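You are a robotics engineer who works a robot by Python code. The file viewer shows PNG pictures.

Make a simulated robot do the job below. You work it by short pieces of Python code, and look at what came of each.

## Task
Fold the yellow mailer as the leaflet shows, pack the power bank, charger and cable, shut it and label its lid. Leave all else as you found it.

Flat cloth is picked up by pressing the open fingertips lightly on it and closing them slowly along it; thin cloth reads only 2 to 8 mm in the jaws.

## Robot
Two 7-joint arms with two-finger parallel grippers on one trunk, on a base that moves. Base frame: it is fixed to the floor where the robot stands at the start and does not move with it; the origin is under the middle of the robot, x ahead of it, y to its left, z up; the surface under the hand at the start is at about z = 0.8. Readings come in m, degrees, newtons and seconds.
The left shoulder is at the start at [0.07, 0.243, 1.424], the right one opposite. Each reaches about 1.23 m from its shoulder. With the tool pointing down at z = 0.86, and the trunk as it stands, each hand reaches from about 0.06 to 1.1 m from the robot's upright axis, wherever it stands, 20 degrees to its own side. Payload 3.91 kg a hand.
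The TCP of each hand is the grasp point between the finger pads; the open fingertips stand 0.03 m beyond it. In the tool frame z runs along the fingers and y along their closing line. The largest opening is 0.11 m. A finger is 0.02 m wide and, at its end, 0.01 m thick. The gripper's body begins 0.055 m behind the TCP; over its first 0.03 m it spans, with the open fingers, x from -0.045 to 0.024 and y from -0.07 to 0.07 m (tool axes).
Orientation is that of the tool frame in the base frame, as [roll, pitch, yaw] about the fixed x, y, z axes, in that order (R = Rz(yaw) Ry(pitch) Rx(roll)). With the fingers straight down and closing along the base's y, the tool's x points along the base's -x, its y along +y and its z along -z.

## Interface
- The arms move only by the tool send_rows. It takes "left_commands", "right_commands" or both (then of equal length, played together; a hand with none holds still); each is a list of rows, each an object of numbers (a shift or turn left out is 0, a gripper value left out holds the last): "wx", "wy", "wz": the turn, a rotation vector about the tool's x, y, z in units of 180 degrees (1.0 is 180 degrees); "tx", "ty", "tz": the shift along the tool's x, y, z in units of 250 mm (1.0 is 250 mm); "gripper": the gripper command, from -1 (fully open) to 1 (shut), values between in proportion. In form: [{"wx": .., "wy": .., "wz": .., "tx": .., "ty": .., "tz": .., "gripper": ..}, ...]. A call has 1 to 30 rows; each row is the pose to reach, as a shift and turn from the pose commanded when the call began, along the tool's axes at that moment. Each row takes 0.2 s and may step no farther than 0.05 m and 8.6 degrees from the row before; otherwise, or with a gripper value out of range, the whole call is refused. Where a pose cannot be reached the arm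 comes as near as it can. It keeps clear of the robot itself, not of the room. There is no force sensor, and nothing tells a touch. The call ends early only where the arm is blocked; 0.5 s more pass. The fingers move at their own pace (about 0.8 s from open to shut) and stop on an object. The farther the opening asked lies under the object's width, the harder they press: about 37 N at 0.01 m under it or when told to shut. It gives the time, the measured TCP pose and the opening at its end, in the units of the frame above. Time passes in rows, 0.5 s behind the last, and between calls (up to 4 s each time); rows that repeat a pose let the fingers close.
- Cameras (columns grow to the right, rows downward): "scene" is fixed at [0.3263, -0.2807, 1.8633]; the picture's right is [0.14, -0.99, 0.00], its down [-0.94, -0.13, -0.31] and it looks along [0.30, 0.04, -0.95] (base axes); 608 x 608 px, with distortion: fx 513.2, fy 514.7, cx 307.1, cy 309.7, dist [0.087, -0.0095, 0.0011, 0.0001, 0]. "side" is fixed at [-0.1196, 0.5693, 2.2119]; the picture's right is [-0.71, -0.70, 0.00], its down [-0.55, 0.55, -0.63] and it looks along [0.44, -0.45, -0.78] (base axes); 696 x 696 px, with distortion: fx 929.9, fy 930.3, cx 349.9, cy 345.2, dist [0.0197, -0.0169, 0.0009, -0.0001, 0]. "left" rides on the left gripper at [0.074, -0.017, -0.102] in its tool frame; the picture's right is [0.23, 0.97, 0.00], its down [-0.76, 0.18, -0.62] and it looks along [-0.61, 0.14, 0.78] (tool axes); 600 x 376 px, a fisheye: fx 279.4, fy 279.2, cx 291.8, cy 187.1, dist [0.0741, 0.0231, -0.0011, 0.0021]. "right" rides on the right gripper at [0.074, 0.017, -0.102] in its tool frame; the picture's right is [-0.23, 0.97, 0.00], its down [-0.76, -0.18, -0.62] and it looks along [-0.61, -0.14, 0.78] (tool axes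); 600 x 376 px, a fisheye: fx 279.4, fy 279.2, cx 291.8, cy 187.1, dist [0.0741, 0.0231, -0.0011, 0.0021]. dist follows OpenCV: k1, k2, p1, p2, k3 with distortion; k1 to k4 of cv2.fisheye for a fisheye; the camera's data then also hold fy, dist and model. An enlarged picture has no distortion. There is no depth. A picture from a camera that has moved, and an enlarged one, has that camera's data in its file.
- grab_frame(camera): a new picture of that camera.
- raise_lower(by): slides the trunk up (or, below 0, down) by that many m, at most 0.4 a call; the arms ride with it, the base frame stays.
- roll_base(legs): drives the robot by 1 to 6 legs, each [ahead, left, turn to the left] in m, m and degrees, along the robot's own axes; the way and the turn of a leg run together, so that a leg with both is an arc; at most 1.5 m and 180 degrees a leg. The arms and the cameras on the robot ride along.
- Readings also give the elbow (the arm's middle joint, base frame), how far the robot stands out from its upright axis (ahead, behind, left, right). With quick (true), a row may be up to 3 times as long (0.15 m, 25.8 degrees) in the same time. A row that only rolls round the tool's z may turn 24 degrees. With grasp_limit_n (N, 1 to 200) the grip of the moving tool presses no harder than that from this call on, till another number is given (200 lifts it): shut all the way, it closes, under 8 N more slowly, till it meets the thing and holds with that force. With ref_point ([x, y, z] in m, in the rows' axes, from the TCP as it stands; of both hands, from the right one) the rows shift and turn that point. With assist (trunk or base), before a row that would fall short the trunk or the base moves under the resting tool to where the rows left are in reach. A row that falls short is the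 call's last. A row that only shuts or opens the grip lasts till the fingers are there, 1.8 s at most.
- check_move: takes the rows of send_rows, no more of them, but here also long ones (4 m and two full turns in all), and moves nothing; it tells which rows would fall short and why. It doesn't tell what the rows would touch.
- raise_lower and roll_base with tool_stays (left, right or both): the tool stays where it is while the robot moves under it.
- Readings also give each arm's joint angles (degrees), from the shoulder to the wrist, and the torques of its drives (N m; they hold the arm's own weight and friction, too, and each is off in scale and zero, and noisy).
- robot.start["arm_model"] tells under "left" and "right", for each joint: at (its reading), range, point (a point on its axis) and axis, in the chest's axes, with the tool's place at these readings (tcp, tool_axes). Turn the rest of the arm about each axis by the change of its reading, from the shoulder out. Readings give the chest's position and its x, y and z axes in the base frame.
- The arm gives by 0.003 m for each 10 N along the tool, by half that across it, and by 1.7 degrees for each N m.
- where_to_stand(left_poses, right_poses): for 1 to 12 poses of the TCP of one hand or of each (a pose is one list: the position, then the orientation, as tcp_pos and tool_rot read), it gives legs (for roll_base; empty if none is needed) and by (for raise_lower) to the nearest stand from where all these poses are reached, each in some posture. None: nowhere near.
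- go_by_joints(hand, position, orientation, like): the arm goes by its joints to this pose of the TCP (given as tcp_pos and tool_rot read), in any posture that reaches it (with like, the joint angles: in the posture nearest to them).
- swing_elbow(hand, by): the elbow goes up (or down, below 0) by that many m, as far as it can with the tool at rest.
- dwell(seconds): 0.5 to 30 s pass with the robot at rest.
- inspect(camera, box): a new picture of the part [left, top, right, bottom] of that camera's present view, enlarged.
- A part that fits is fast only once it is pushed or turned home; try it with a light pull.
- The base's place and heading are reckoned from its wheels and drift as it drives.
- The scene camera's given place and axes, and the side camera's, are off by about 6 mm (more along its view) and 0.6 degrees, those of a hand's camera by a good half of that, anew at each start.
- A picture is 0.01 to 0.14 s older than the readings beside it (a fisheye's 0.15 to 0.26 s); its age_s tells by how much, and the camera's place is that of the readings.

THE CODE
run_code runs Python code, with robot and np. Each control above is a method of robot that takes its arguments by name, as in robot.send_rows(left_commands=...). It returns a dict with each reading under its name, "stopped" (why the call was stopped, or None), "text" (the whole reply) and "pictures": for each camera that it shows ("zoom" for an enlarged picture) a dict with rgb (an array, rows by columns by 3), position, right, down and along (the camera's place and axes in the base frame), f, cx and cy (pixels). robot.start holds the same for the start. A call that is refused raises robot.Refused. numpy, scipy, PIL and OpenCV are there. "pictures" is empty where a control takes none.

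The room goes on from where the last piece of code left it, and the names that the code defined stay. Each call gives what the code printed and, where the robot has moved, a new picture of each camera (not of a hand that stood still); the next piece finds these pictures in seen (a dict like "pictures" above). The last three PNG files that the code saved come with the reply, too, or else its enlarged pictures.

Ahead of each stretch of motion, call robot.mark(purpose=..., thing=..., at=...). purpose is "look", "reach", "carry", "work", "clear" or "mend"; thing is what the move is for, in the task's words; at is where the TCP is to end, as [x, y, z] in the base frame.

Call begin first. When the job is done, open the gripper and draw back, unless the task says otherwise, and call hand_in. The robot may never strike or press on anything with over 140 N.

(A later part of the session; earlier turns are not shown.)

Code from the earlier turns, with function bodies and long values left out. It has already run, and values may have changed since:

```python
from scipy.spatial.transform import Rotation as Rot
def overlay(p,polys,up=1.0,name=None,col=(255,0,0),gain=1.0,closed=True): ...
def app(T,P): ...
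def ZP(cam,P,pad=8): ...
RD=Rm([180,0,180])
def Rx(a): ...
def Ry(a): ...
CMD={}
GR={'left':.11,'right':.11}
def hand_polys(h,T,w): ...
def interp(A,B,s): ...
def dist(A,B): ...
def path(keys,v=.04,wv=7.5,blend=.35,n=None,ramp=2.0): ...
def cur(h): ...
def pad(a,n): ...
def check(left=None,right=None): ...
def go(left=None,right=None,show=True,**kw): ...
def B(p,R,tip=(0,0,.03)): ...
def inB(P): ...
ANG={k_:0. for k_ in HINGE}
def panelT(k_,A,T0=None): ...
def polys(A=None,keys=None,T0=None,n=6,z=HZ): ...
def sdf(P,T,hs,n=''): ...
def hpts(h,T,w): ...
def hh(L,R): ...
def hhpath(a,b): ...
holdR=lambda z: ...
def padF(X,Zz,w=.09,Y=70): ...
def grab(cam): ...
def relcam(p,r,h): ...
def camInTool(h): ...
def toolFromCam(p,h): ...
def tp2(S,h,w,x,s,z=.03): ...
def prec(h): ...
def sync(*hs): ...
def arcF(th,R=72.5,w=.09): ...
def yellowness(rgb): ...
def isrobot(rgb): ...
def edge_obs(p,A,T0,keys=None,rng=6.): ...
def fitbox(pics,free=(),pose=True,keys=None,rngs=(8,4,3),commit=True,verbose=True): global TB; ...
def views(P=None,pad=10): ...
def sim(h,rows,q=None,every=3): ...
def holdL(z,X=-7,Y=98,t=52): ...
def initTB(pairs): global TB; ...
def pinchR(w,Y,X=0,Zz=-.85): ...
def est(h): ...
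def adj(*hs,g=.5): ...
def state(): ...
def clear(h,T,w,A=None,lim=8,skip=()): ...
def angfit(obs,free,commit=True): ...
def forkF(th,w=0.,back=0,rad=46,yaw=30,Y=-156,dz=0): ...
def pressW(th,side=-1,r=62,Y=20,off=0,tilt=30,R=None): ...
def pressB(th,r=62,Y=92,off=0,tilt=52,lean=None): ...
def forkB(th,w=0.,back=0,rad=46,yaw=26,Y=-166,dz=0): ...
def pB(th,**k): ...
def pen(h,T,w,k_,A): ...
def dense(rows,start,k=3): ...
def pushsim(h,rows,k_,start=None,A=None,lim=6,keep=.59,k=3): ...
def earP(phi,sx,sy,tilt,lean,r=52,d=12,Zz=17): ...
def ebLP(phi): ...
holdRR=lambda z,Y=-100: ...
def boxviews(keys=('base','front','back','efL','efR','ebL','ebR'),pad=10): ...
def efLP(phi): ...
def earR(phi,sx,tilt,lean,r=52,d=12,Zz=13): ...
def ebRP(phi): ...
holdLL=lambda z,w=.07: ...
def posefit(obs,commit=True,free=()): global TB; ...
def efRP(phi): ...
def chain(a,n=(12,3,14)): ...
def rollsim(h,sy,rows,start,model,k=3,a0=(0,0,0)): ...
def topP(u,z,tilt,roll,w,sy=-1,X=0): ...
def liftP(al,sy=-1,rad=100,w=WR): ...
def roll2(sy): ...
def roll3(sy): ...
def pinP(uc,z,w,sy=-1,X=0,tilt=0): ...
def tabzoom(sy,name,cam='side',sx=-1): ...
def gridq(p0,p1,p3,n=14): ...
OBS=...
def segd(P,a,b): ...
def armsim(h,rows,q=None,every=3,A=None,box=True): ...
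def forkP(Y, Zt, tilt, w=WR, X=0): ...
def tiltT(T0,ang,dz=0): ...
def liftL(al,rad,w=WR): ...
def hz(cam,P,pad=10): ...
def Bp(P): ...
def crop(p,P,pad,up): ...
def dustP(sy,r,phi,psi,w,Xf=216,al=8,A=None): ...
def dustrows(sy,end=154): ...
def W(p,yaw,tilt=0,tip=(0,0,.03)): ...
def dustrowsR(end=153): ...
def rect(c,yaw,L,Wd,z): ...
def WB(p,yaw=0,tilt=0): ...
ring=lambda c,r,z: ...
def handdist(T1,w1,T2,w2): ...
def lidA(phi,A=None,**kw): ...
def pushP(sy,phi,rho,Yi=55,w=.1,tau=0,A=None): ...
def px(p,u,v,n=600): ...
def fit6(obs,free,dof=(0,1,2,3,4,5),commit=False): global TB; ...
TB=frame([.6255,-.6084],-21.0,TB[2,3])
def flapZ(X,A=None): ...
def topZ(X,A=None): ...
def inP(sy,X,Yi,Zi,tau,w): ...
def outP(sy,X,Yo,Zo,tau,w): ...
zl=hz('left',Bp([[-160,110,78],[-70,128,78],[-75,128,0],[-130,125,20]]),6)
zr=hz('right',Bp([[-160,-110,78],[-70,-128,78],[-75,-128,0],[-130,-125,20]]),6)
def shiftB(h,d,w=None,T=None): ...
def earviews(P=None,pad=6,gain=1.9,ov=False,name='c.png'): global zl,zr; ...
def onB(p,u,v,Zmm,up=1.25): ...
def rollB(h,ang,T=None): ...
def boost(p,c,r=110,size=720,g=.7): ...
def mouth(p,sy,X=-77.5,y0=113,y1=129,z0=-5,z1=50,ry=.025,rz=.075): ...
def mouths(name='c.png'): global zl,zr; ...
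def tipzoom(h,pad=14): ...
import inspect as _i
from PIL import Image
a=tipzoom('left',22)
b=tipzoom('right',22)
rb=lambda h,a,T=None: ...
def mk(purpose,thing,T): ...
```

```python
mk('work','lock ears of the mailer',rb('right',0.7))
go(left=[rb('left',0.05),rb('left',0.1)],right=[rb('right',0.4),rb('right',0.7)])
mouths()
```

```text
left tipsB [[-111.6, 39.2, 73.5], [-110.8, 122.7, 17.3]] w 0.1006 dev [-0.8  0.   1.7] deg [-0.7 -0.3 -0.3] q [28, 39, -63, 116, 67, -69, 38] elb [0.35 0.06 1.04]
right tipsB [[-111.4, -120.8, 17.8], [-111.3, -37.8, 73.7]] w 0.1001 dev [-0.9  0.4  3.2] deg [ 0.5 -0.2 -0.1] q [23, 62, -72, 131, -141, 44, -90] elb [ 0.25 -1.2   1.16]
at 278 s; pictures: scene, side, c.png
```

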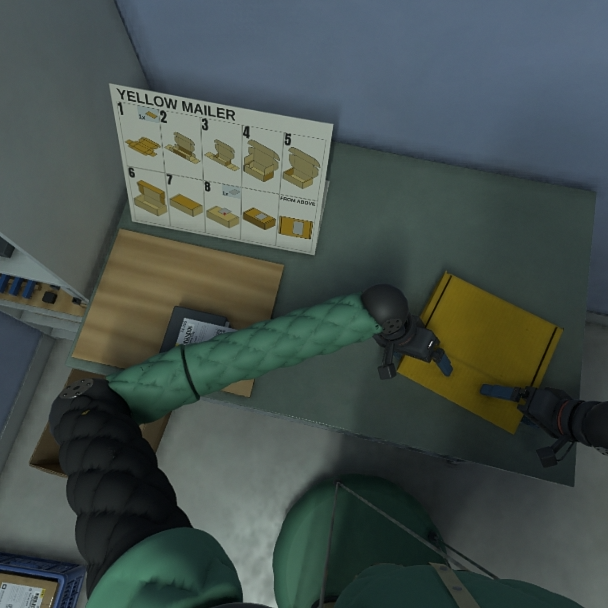

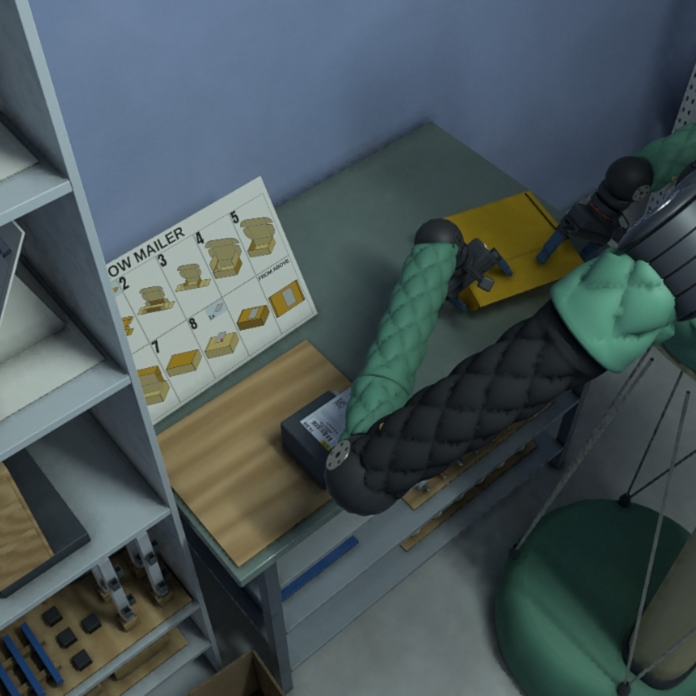

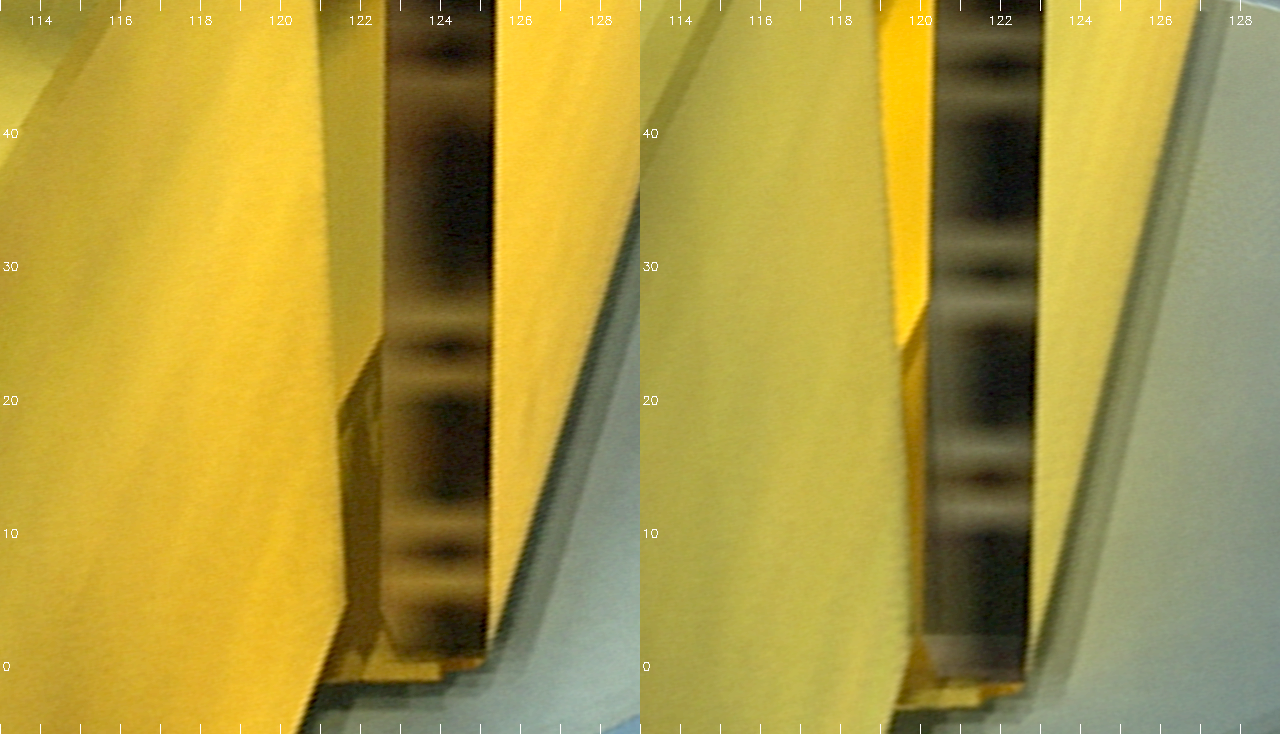

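```python
P=np.array([[-92,112,8],[-70,128,-3],[-70,112,22],[-92,128,-3]],float)
a=hz('left',Bp(P),4); b=hz('right',Bp(P*[1,-1,1]),4)
Image.fromarray(np.hstack([overlay(a,[],1.2,gain=2.3),overlay(b,[],1.2,gain=2.3)])).save('a.png')
P=np.array([[-110,-90,75],[-50,-135,80],[-110,-135,60],[-50,-90,80]],float)
c=ZP('side',Bp(P),4); d=ZP('scene',Bp(P),4)
Image.fromarray(overlay(c,[],1.3,gain=2.0)).save('b.png')
Image.fromarray(overlay(d,[],1.3,gain=2.0)).save('c.png')
print(a['f'],c['f'],d['f'])
```

```text
2238.2 14709.5 6458.7
at 278 s; pictures: a.png, b.png, c.png
```

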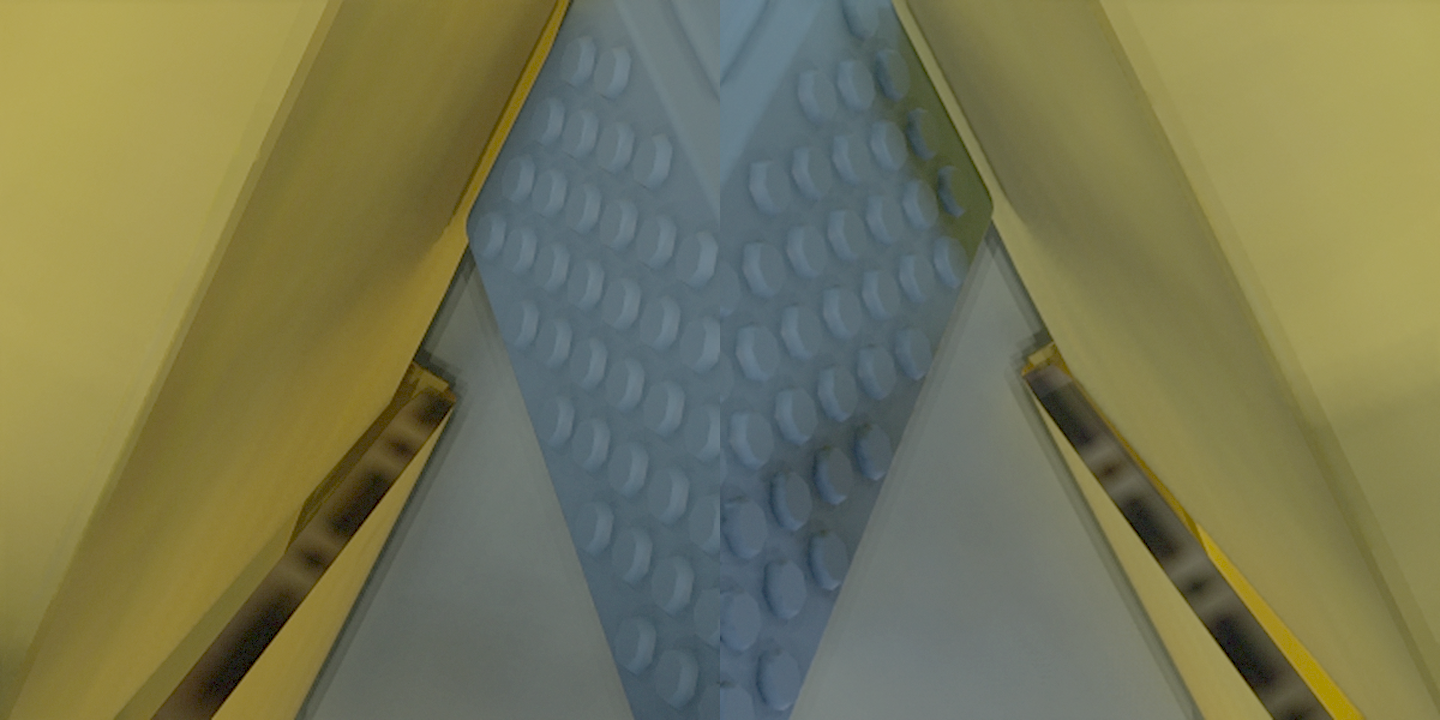

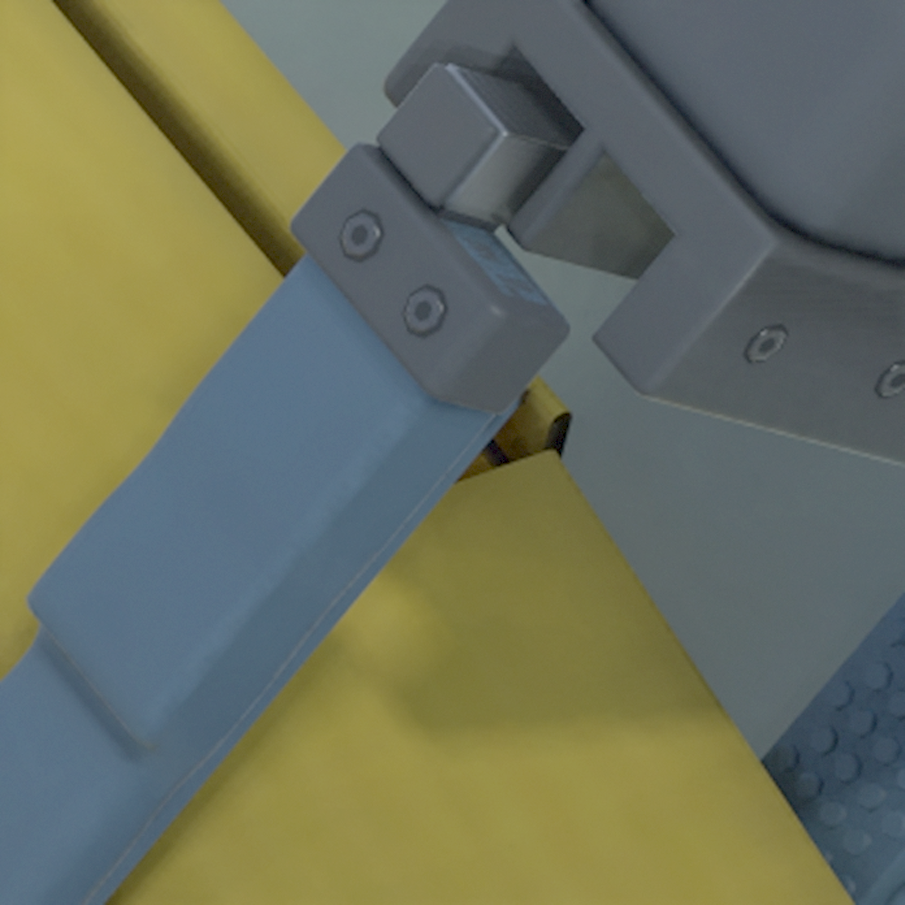

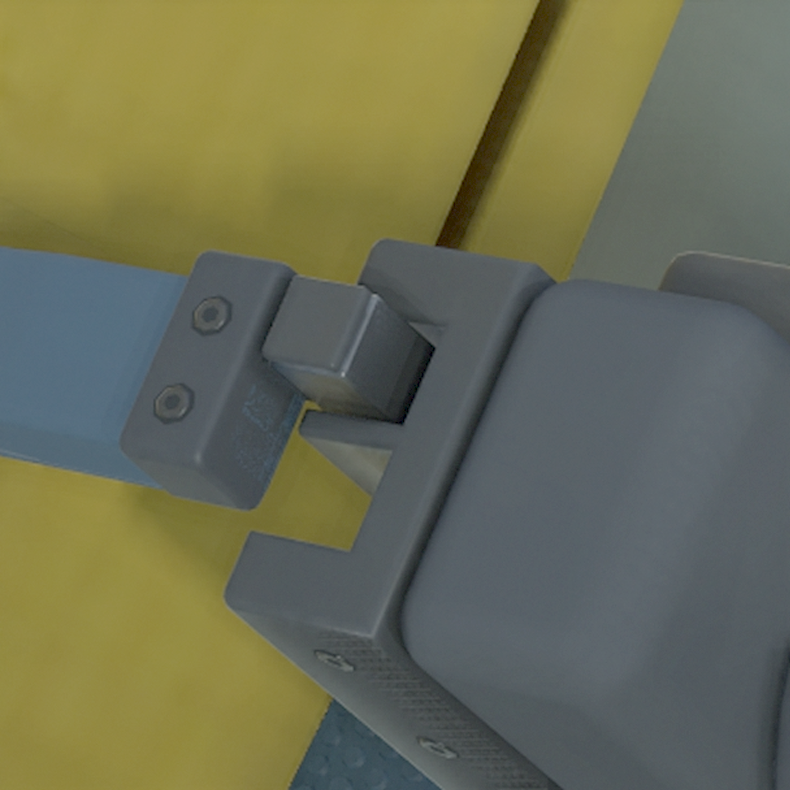

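```python
GP=[np.array([[-95,-105,75],[-68,-130,80],[-95,-130,70],[-68,-105,80]],float),np.array([[-170,100,60],[-140,130,60],[-170,130,50],[-140,100,70]],float),np.array([[60,-105,75],[85,-130,80],[85,-105,70],[60,-130,80]],float)]
def gauge(): return [ZP('side',Bp(P),6) for P in GP]
GA={'E':gauge()}
mk('work','front flap of the mailer',shiftB('left',[0,0,-3]))
def sr(h,d,a): return shiftB(h,d,T=rollB(h,a))
go(left=[sr('left',[0,0,-1],-.3),sr('left',[0,0,-2],-.6),sr('left',[0,0,-3],-.9)],right=[sr('right',[0,0,-1],-.1),sr('right',[0,0,-2],-.25),sr('right',[0,0,-3],-.35)])
GA['F']=gauge()
mouths()
import cv2
def gshow(a,b,name='a.png'):
    rows=[np.hstack([cv2.resize(boost_(p['rgb']),(480,480)) for p in GA[k]]) for k in (a,b)]
    Image.fromarray(np.vstack(rows)).save(name)
def boost_(x): return np.clip(x.astype(float)*2,0,255).astype(np.uint8)
gshow('E','F')
print([p['f'] for p in GA['F']])
```

```text
left tipsB [[-112.1, 38.1, 71.7], [-111.0, 122.2, 16.2]] w 0.1008 dev [-1.2 -1.   2.4] deg [-1.1 -0.6 -0.3] q [28, 39, -63, 116, 66, -70, 39] elb [0.35 0.06 1.04]
right tipsB [[-112.0, -121.6, 14.9], [-112.1, -38.3, 71.3]] w 0.1006 dev [-1.7 -0.3  3.1] deg [ 1.  -0.2 -0.1] q [23, 62, -72, 130, -141, 43, -90] elb [ 0.24 -1.2   1.17]
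[14709.5, 14709.5, 14709.5]
at 279 s; pictures: scene, side, c.png, a.png
```

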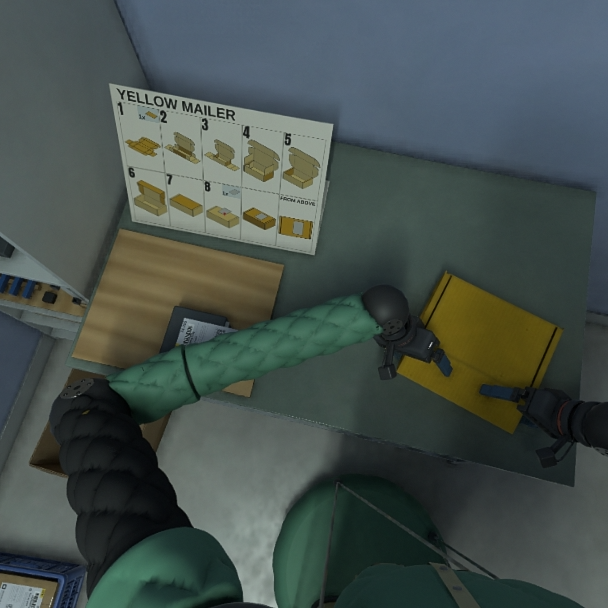

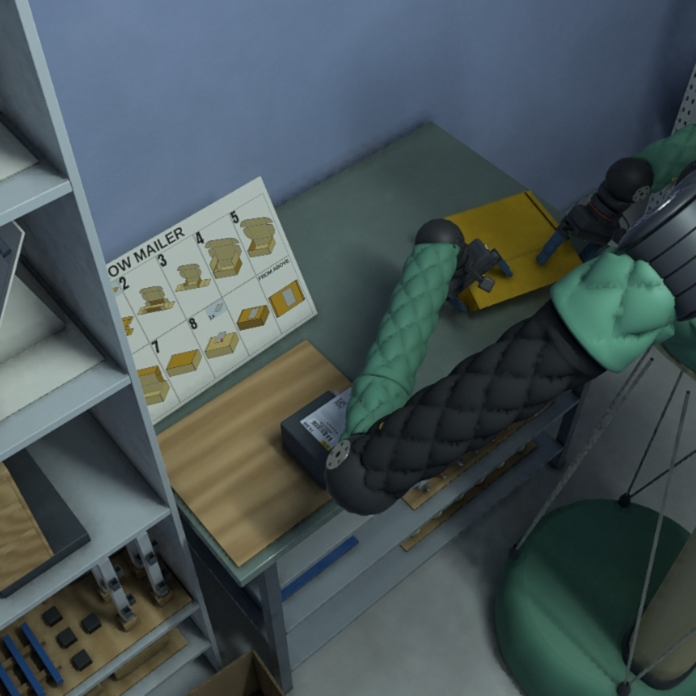

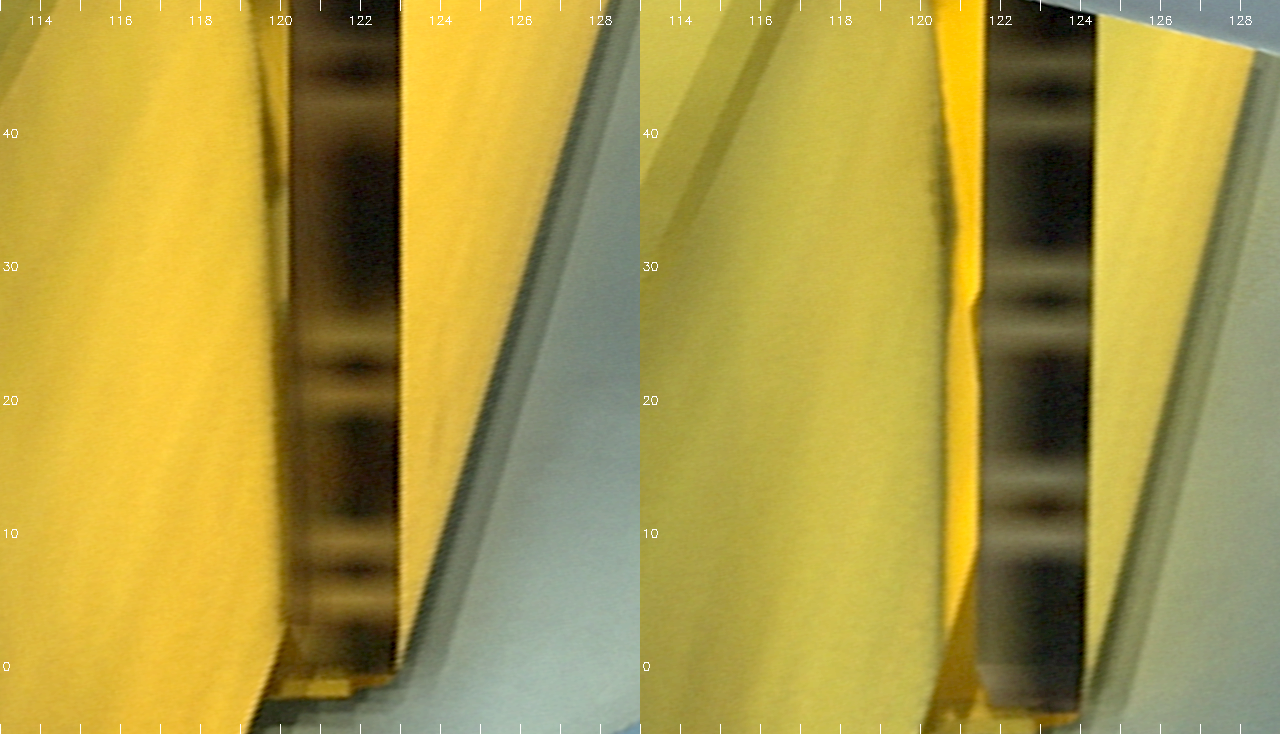

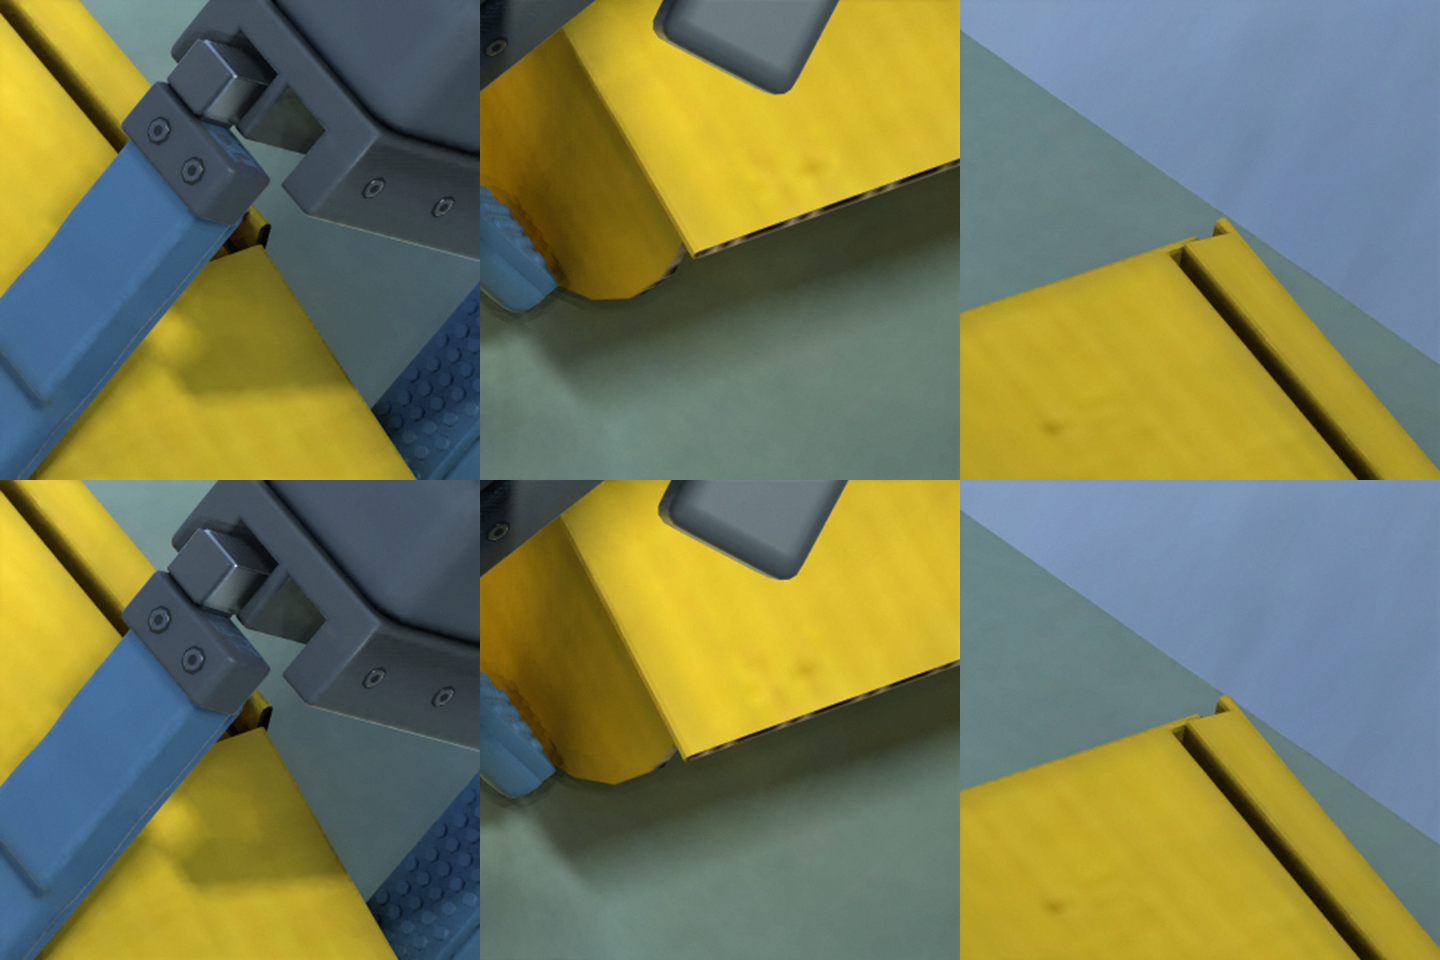

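```python
mk('work','front flap of the mailer',shiftB('left',[1.5,0,-4.5]))
ks=[([0.3,0,-1],0),([0.7,0,-2],-.3),([1.0,0,-3],-1),([1.3,0,-3.8],-2),([1.5,0,-4.5],-3)]
go(left=[sr('left',d,a) for d,a in ks],right=[sr('right',d,a) for d,a in ks])
GA['G']=gauge()
gshow('F','G')
earviews(name='b.png')
```

```text
left tipsB [[-109.6, 38.3, 66.6], [-108.9, 125.2, 15.6]] w 0.1008 dev [-0.4 -0.8  1.9] deg [-1.1 -0.5 -0.2] q [28, 38, -64, 116, 64, -71, 41] elb [0.35 0.06 1.04]
right tipsB [[-109.1, -124.2, 14.8], [-109.5, -38.1, 66.1]] w 0.1003 dev [-0.3  0.   2.9] deg [ 0.7 -0.   0.2] q [25, 61, -73, 130, -141, 47, -89] elb [ 0.26 -1.19  1.16]
at 280 s; pictures: scene, right, left, side, a.png, b.png
```

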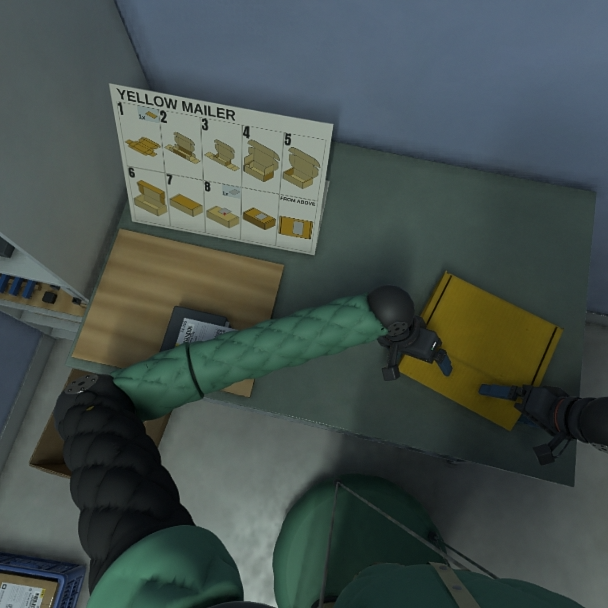

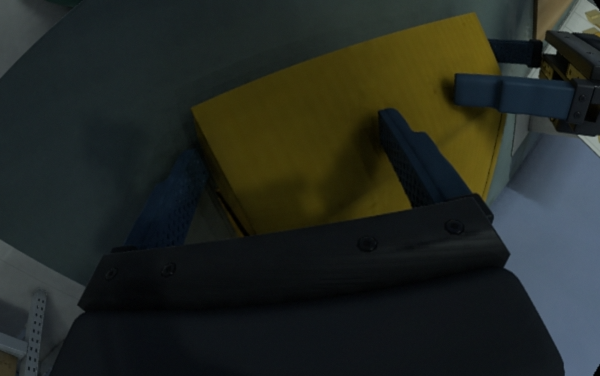

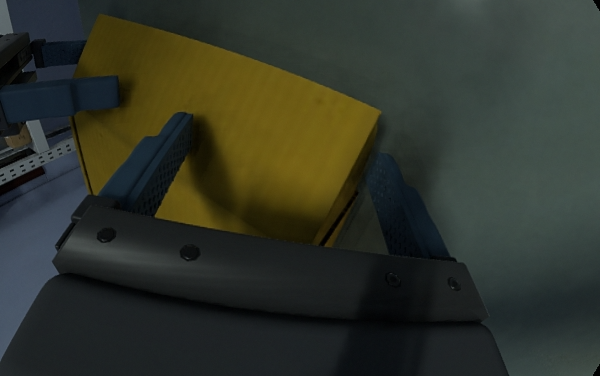

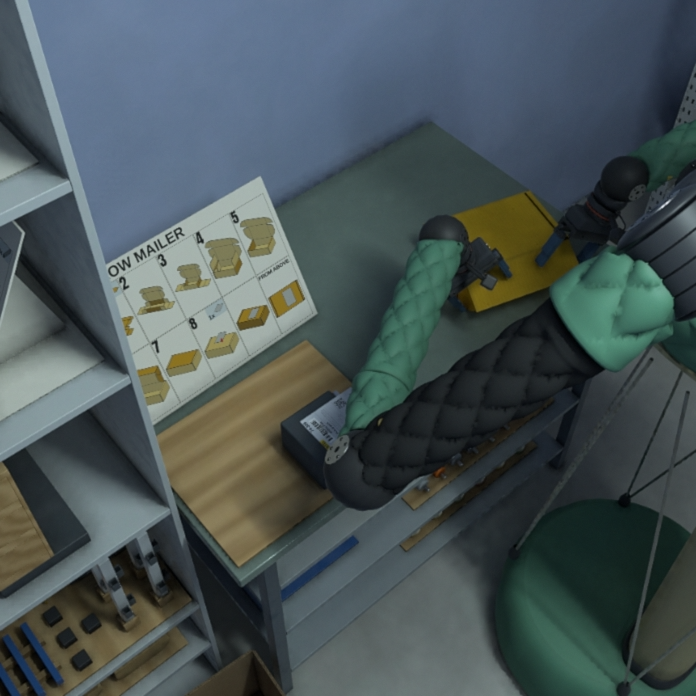

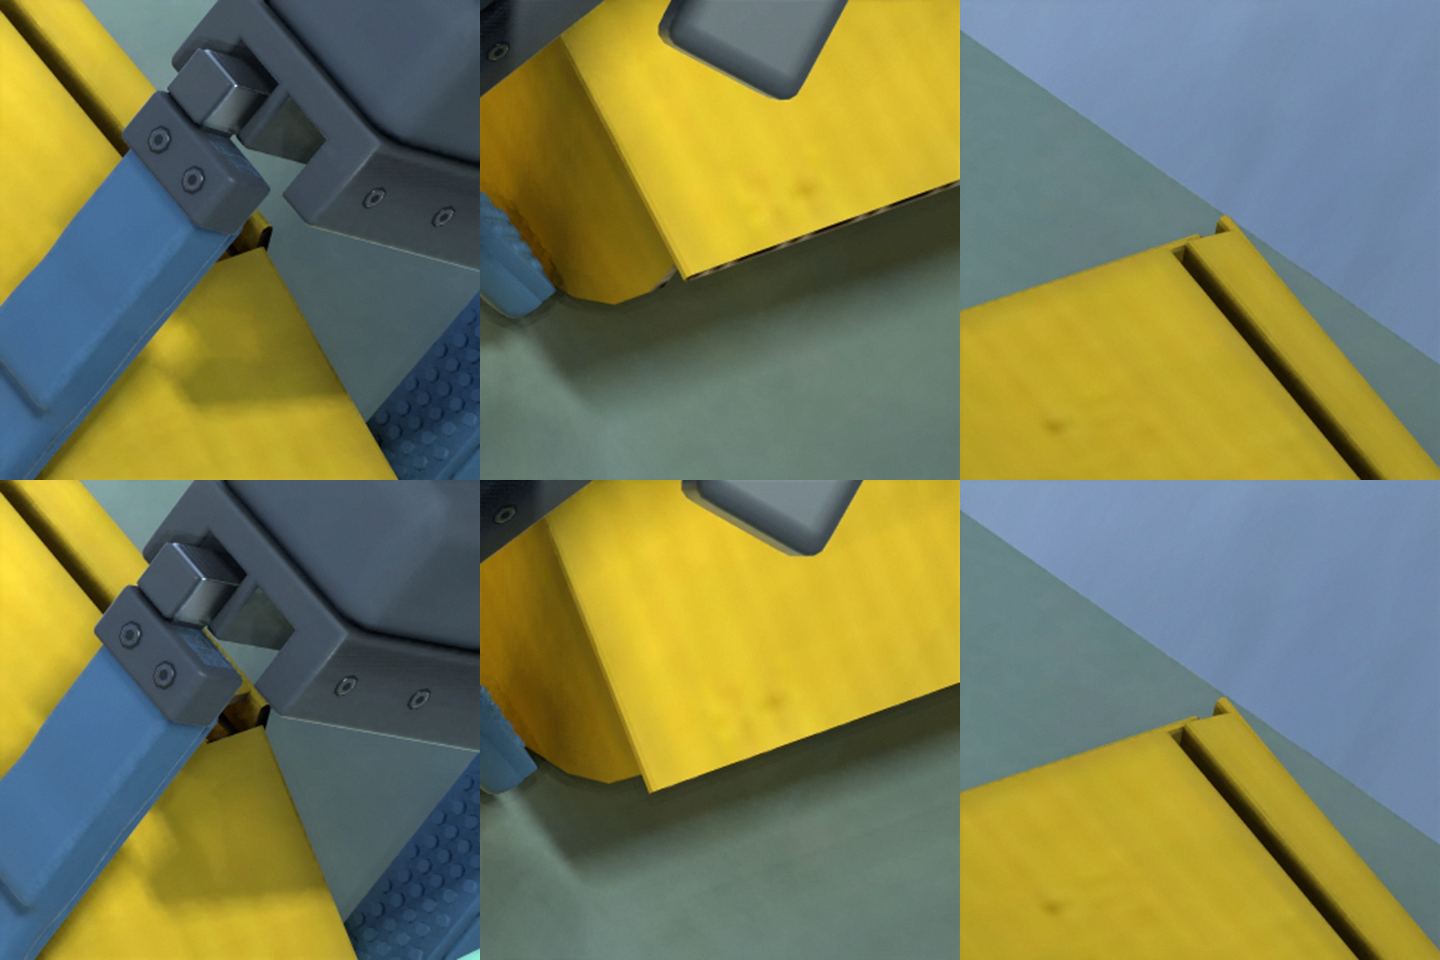

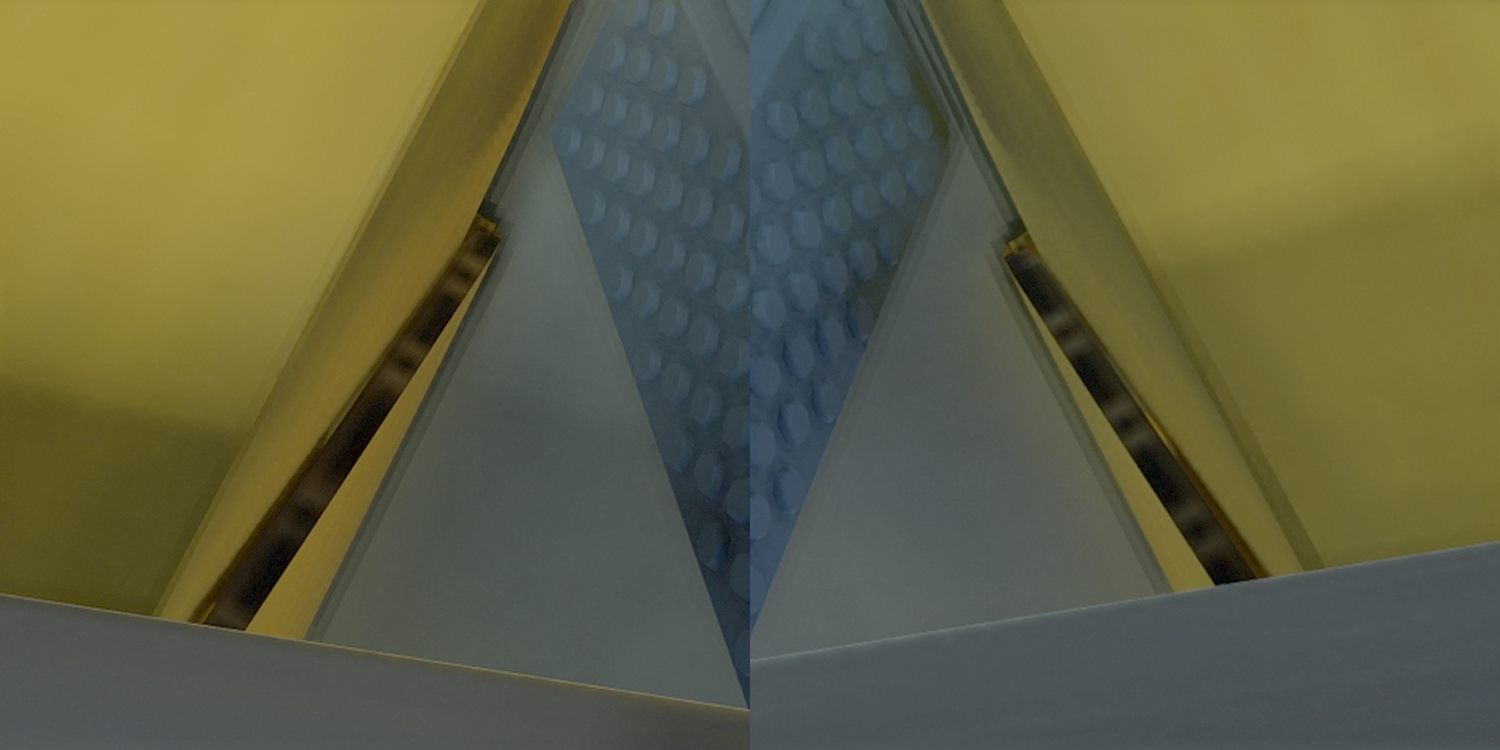

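```python
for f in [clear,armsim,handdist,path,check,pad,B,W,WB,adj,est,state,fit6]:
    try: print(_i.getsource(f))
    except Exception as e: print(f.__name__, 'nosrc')
print(ANG); print(RD); print(OBS)
```

```text
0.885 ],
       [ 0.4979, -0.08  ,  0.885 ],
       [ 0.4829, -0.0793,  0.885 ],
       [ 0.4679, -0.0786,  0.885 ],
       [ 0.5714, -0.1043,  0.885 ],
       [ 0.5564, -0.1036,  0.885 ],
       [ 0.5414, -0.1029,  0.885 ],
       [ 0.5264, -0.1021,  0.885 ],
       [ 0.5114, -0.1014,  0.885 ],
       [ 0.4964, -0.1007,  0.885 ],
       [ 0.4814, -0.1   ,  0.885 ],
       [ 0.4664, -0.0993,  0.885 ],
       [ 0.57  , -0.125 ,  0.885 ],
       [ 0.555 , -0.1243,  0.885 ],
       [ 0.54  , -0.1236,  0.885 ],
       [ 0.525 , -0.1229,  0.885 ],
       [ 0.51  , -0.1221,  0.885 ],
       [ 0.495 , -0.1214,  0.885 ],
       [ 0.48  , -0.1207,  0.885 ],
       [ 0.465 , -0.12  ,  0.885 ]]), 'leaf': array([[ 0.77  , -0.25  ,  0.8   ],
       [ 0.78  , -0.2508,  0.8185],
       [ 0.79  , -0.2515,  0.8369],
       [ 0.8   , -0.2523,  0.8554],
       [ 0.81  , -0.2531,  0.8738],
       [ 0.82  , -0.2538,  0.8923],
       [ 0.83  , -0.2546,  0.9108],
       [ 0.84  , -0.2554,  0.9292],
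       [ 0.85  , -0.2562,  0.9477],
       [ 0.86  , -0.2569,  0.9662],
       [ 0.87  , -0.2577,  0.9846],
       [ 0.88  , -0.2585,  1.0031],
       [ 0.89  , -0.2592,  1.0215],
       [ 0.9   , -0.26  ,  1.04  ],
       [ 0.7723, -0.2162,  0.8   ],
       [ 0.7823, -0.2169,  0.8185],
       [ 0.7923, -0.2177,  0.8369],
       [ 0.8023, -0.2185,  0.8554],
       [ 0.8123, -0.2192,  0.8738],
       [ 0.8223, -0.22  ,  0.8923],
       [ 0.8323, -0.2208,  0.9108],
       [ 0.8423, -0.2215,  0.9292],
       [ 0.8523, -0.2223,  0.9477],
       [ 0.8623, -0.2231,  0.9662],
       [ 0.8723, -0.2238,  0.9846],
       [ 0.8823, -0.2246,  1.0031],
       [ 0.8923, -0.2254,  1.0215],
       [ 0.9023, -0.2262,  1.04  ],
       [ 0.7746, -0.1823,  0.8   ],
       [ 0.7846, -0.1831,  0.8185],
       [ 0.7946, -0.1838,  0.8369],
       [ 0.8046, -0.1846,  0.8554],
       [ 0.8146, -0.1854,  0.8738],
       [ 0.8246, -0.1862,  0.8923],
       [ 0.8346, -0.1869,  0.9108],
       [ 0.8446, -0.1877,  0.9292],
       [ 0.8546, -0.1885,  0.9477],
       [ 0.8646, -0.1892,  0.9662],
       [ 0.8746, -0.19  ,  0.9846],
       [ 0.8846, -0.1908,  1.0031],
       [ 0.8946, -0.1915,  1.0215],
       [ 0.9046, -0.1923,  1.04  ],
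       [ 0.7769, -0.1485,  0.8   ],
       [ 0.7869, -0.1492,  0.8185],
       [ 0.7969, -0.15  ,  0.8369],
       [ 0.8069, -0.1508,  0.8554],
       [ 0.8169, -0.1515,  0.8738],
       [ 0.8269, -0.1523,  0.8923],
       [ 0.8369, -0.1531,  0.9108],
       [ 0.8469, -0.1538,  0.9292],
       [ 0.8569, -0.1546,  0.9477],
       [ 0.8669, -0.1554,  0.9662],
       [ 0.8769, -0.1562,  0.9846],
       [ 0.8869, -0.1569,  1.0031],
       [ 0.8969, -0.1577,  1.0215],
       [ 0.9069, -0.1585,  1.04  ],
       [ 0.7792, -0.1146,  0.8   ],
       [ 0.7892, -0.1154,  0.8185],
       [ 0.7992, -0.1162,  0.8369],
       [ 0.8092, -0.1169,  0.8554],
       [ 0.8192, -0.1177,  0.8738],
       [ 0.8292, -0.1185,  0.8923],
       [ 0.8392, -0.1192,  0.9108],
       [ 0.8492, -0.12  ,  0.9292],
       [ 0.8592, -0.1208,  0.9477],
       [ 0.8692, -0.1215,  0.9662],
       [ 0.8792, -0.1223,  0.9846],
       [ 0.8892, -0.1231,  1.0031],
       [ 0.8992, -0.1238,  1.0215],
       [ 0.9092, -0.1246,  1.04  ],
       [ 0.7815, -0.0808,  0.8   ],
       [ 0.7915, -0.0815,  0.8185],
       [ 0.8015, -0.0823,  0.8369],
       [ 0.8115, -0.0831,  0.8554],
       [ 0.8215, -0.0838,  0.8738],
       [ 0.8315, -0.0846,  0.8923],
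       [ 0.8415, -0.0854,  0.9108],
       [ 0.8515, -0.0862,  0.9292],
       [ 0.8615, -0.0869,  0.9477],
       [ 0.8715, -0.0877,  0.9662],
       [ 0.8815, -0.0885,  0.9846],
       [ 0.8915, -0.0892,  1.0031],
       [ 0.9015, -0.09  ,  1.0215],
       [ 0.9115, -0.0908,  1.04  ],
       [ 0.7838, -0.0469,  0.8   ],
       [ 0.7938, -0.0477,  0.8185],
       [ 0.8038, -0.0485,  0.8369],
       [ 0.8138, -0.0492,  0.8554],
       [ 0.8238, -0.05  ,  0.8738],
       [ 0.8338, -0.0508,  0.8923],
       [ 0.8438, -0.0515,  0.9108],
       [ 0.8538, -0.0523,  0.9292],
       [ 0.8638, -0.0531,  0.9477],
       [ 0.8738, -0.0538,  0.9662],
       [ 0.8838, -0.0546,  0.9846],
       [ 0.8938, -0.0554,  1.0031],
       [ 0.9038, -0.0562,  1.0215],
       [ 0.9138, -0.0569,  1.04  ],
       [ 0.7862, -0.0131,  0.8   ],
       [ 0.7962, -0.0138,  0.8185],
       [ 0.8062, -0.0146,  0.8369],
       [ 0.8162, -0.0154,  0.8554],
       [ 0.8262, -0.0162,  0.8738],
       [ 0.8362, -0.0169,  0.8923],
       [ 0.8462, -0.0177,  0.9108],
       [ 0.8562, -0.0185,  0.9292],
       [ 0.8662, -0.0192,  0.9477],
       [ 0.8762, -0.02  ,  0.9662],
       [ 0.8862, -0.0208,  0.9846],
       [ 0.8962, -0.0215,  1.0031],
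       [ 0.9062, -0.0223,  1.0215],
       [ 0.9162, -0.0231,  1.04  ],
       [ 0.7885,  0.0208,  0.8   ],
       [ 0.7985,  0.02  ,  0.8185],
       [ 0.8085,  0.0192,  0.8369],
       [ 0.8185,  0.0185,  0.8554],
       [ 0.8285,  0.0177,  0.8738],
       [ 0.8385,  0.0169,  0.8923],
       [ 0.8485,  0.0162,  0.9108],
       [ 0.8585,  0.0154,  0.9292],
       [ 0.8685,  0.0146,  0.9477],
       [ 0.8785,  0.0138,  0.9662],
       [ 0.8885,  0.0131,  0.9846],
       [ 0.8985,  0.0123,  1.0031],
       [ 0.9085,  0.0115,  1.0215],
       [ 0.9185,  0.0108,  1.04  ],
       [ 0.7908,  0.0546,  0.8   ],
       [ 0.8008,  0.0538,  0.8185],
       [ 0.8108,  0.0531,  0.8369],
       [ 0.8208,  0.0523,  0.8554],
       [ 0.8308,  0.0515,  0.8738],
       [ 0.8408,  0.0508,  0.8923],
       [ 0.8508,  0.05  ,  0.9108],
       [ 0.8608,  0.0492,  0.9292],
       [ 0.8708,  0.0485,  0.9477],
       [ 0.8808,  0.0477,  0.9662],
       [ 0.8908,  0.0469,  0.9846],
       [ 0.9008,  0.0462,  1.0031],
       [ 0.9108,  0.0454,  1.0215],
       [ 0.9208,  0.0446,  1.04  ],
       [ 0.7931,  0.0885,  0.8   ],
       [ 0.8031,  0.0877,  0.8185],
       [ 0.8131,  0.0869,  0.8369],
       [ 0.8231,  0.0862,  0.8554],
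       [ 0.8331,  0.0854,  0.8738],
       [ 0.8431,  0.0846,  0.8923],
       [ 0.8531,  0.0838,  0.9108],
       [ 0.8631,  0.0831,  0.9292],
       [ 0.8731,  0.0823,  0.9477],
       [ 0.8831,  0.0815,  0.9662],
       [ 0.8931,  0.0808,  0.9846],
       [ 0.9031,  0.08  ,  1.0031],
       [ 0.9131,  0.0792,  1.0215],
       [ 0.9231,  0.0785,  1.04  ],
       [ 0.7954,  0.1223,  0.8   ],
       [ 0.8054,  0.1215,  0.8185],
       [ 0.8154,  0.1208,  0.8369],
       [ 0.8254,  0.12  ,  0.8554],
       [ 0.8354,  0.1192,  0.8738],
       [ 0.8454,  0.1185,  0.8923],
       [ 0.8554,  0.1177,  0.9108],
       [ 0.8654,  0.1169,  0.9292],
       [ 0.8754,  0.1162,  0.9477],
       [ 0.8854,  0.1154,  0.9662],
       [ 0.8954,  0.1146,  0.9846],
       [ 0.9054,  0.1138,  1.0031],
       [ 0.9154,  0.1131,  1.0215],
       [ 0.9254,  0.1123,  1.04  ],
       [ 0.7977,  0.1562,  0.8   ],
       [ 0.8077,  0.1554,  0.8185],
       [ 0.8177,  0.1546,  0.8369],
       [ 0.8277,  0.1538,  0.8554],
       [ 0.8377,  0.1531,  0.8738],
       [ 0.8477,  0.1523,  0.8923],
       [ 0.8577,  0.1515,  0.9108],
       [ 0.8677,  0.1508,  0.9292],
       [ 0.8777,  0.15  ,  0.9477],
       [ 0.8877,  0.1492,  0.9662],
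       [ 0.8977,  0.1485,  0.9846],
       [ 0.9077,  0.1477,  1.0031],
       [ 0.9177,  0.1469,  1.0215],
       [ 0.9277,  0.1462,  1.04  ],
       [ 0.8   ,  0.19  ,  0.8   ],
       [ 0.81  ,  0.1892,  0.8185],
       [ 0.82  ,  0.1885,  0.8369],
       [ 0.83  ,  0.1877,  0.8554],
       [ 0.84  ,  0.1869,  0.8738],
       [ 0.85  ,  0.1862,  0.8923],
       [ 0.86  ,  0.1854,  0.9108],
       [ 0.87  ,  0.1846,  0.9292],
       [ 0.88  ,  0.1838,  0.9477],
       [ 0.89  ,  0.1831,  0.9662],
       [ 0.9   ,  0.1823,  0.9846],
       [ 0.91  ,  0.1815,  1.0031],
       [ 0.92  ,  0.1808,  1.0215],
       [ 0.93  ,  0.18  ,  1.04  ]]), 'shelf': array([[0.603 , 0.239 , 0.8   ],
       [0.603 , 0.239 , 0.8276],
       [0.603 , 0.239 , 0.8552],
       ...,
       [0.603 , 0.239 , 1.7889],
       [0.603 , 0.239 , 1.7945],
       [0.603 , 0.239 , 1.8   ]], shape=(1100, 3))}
at 280 s; pictures: none, as the robot has not moved
```

```python
ANG['flap']=28; ANG['lid']=89.3; ANG['lockL']=ANG['lockR']=90
def fpt(th,r,d=0):
    t=np.radians(th); o=1.35-d
    return -80.3-r*np.cos(t)-o*np.sin(t), 76.15-r*np.sin(t)+o*np.cos(t)
def flapP(th,r,d,lean,tilt,Y=-38,w=.1):
    X,Z=fpt(th,r,d); return (B([X,Y,Z],Rx(lean)@Ry(-tilt)@RD,(-.01,w/2,.03)),w)
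def lidP(sy,X,Y,Z,lean,w=0.): return (B([X,sy*Y,Z],Rx(-sy*lean)@RD),w)
print(np.round(inB(app(CMD['right'],[[-.01,.05,.03]])),1), np.round(Rot.from_matrix(TB[:3,:3].T@CMD['right'][:3,:3]@RD.T).as_euler('xyz',degrees=True),1), GR)
KL=[cur('left'),inP(1,-109,41,82,20,.1),inP(1,-80,38,108,13,.08),lidP(1,-22,25,102,15),lidP(1,-20,25,74.0,15)]
L1=path(KL,v=.03,wv=6)
KR=[cur('right'),flapP(29,23,0,22,0),flapP(30,42,0,3,0)]
R1=path(KR,n=len(L1))
print(len(L1))
for i,((a,wa),(b,wb)) in enumerate(zip(L1,R1)):
    print(i,round(wa,3),clear('left',a,wa),clear('right',b,wb,skip=('flap',)),handdist(a,wa,b,wb))
qL=armsim('left',L1); qR=armsim('right',R1)
R2=path([R1[-1],flapP(45,44,1.5,0,2),flapP(60,46,2,0,5),flapP(75,48,2,0,8),flapP(88,50,2,0,10)],v=.012,blend=.45)
print(len(R2))
for b,wb in R2: print(clear('right',b,wb,skip=('flap',)),handdist(L1[-1][0],0,b,wb))
armsim('right',R2,q=qR)
```

```text
[[-99.  -38.2  62.4]] [30.1  0.   0. ] {'left': 0.1, 'right': 0.1}
9
0 0.1 ['flap/tip-1 -0.1', 'lockL/tip+1 5.4'] ['lockR/tip-1 3.0'] (60, 'tip+1/tip-1')
1 0.1 ['flap/tip-1 6.0'] ['lockR/tip-1 5.2'] (61, 'tip+1/tip-1')
2 0.096 [] ['lockR/tip-1 7.8'] (63, 'fin+1/tip-1')
3 0.084 ['front/tip+1 4.5', 'flap/tip+1 2.0', 'outL/tip+1 0.4', 'topL/tip+1 1.5', 'inL/tip+1 4.9', 'efL/tip+1 4.9', 'lockL/tip+1 3.7'] [] (61, 'fin+1/tip-1')
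4 0.06 [] [] (66, 'fin+1/tip-1')
5 0.033 [] [] (76, 'fin+1/tip-1')
6 0.005 [] [] (72, 'body/body')
7 0.0 ['lid/tip+1 0.7'] [] (70, 'neck/body')
8 0.0 ['lid/tip+1 -4.8'] [] (68, 'body/cam')
0 [30, 37, -65, 115, 62, -74, 42] e0.000 elb [0.36 0.05 1.04] minz 17 {}
3 [37, 33, -68, 118, 55, -88, 52] e0.000 elb [0.42 0.01 1.05] minz 80 {}
6 [40, 25, -69, 110, 56, -89, 53] e0.000 elb [ 0.46 -0.05  1.04] minz 98 {}
8 [39, 24, -69, 108, 55, -87, 51] e0.000 elb [ 0.46 -0.06  1.04] minz 67 {}
0 [25, 61, -73, 129, -139, 49, -90] e0.000 elb [ 0.26 -1.19  1.17] minz 12 {}
3 [29, 58, -74, 131, -139, 64, -87] e0.000 elb [ 0.29 -1.17  1.15] minz 32 {}
6 [32, 53, -76, 131, -138, 79, -84] e0.000 elb [ 0.32 -1.14  1.13] minz 47 {}
8 [33, 51, -77, 131, -137, 84, -82] e0.000 elb [ 0.33 -1.13  1.13] minz 53 {}
6
[] (67, 'body/cam')
[] (63, 'neck/body')
[] (60, 'neck/body')
[] (58, 'neck/body')
['front/tip+1 4.2'] (56, 'neck/body')
['front/tip+1 1.5'] (55, 'neck/body')
0 [33, 51, -77, 131, -138, 85, -82] e0.000 elb [ 0.33 -1.13  1.12] minz 51 {}
3 [33, 50, -79, 129, -147, 87, -81] e0.000 elb [ 0.34 -1.12  1.11] minz 30 {}
5 [33, 50, -80, 128, -149, 86, -81] e0.000 elb [ 0.34 -1.12  1.11] minz 25 {}
at 280 s; pictures: none, as the robot has not moved
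```

```python
KL=[cur('left'),inP(1,-110,41,92,17,.1),inP(1,-90,40,120,11,.09),lidP(1,-22,25,100,15),lidP(1,-20,25,83,15)]
L1=path(KL,v=.026,wv=6)
L1+=[lidP(1,-20,25,z,15) for z in (78,74.5)]
R1=path(KR,n=len(L1))
bad=[(i,c) for i,(a,wa) in enumerate(L1[1:-2]) for c in [clear('left',a,wa,lim=5)] if c]
print(len(L1),bad)
if not any(float(s.split()[1])<2 for i,c in bad[1:] for s in c):
    mk('reach','lid of the mailer',L1[-1])
    go(left=L1,right=R1)
    views()
```

```text
12 [(8, ['lid/tip+1 2.9'])]
left tipsB [[-18.4, 5.5, 89.1], [-18.4, 49.5, 78.5]] w 0.0452 dev [1.6 1.7 9.5] deg [ 1.5 -0.1  0. ] q [39, 24, -69, 110, 54, -89, 53] elb [ 0.46 -0.06  1.04]
right tipsB [[-128.9, -137.0, 52.6], [-128.7, -37.8, 58.5]] w 0.0994 dev [-1.5  0.3  1.9] deg [ 0.4 -0.  -0.1] q [32, 51, -77, 133, -139, 85, -81] elb [ 0.33 -1.13  1.12]
at 284 s; pictures: scene, right, left, side, 764_zoom.png, 765_zoom.png
```

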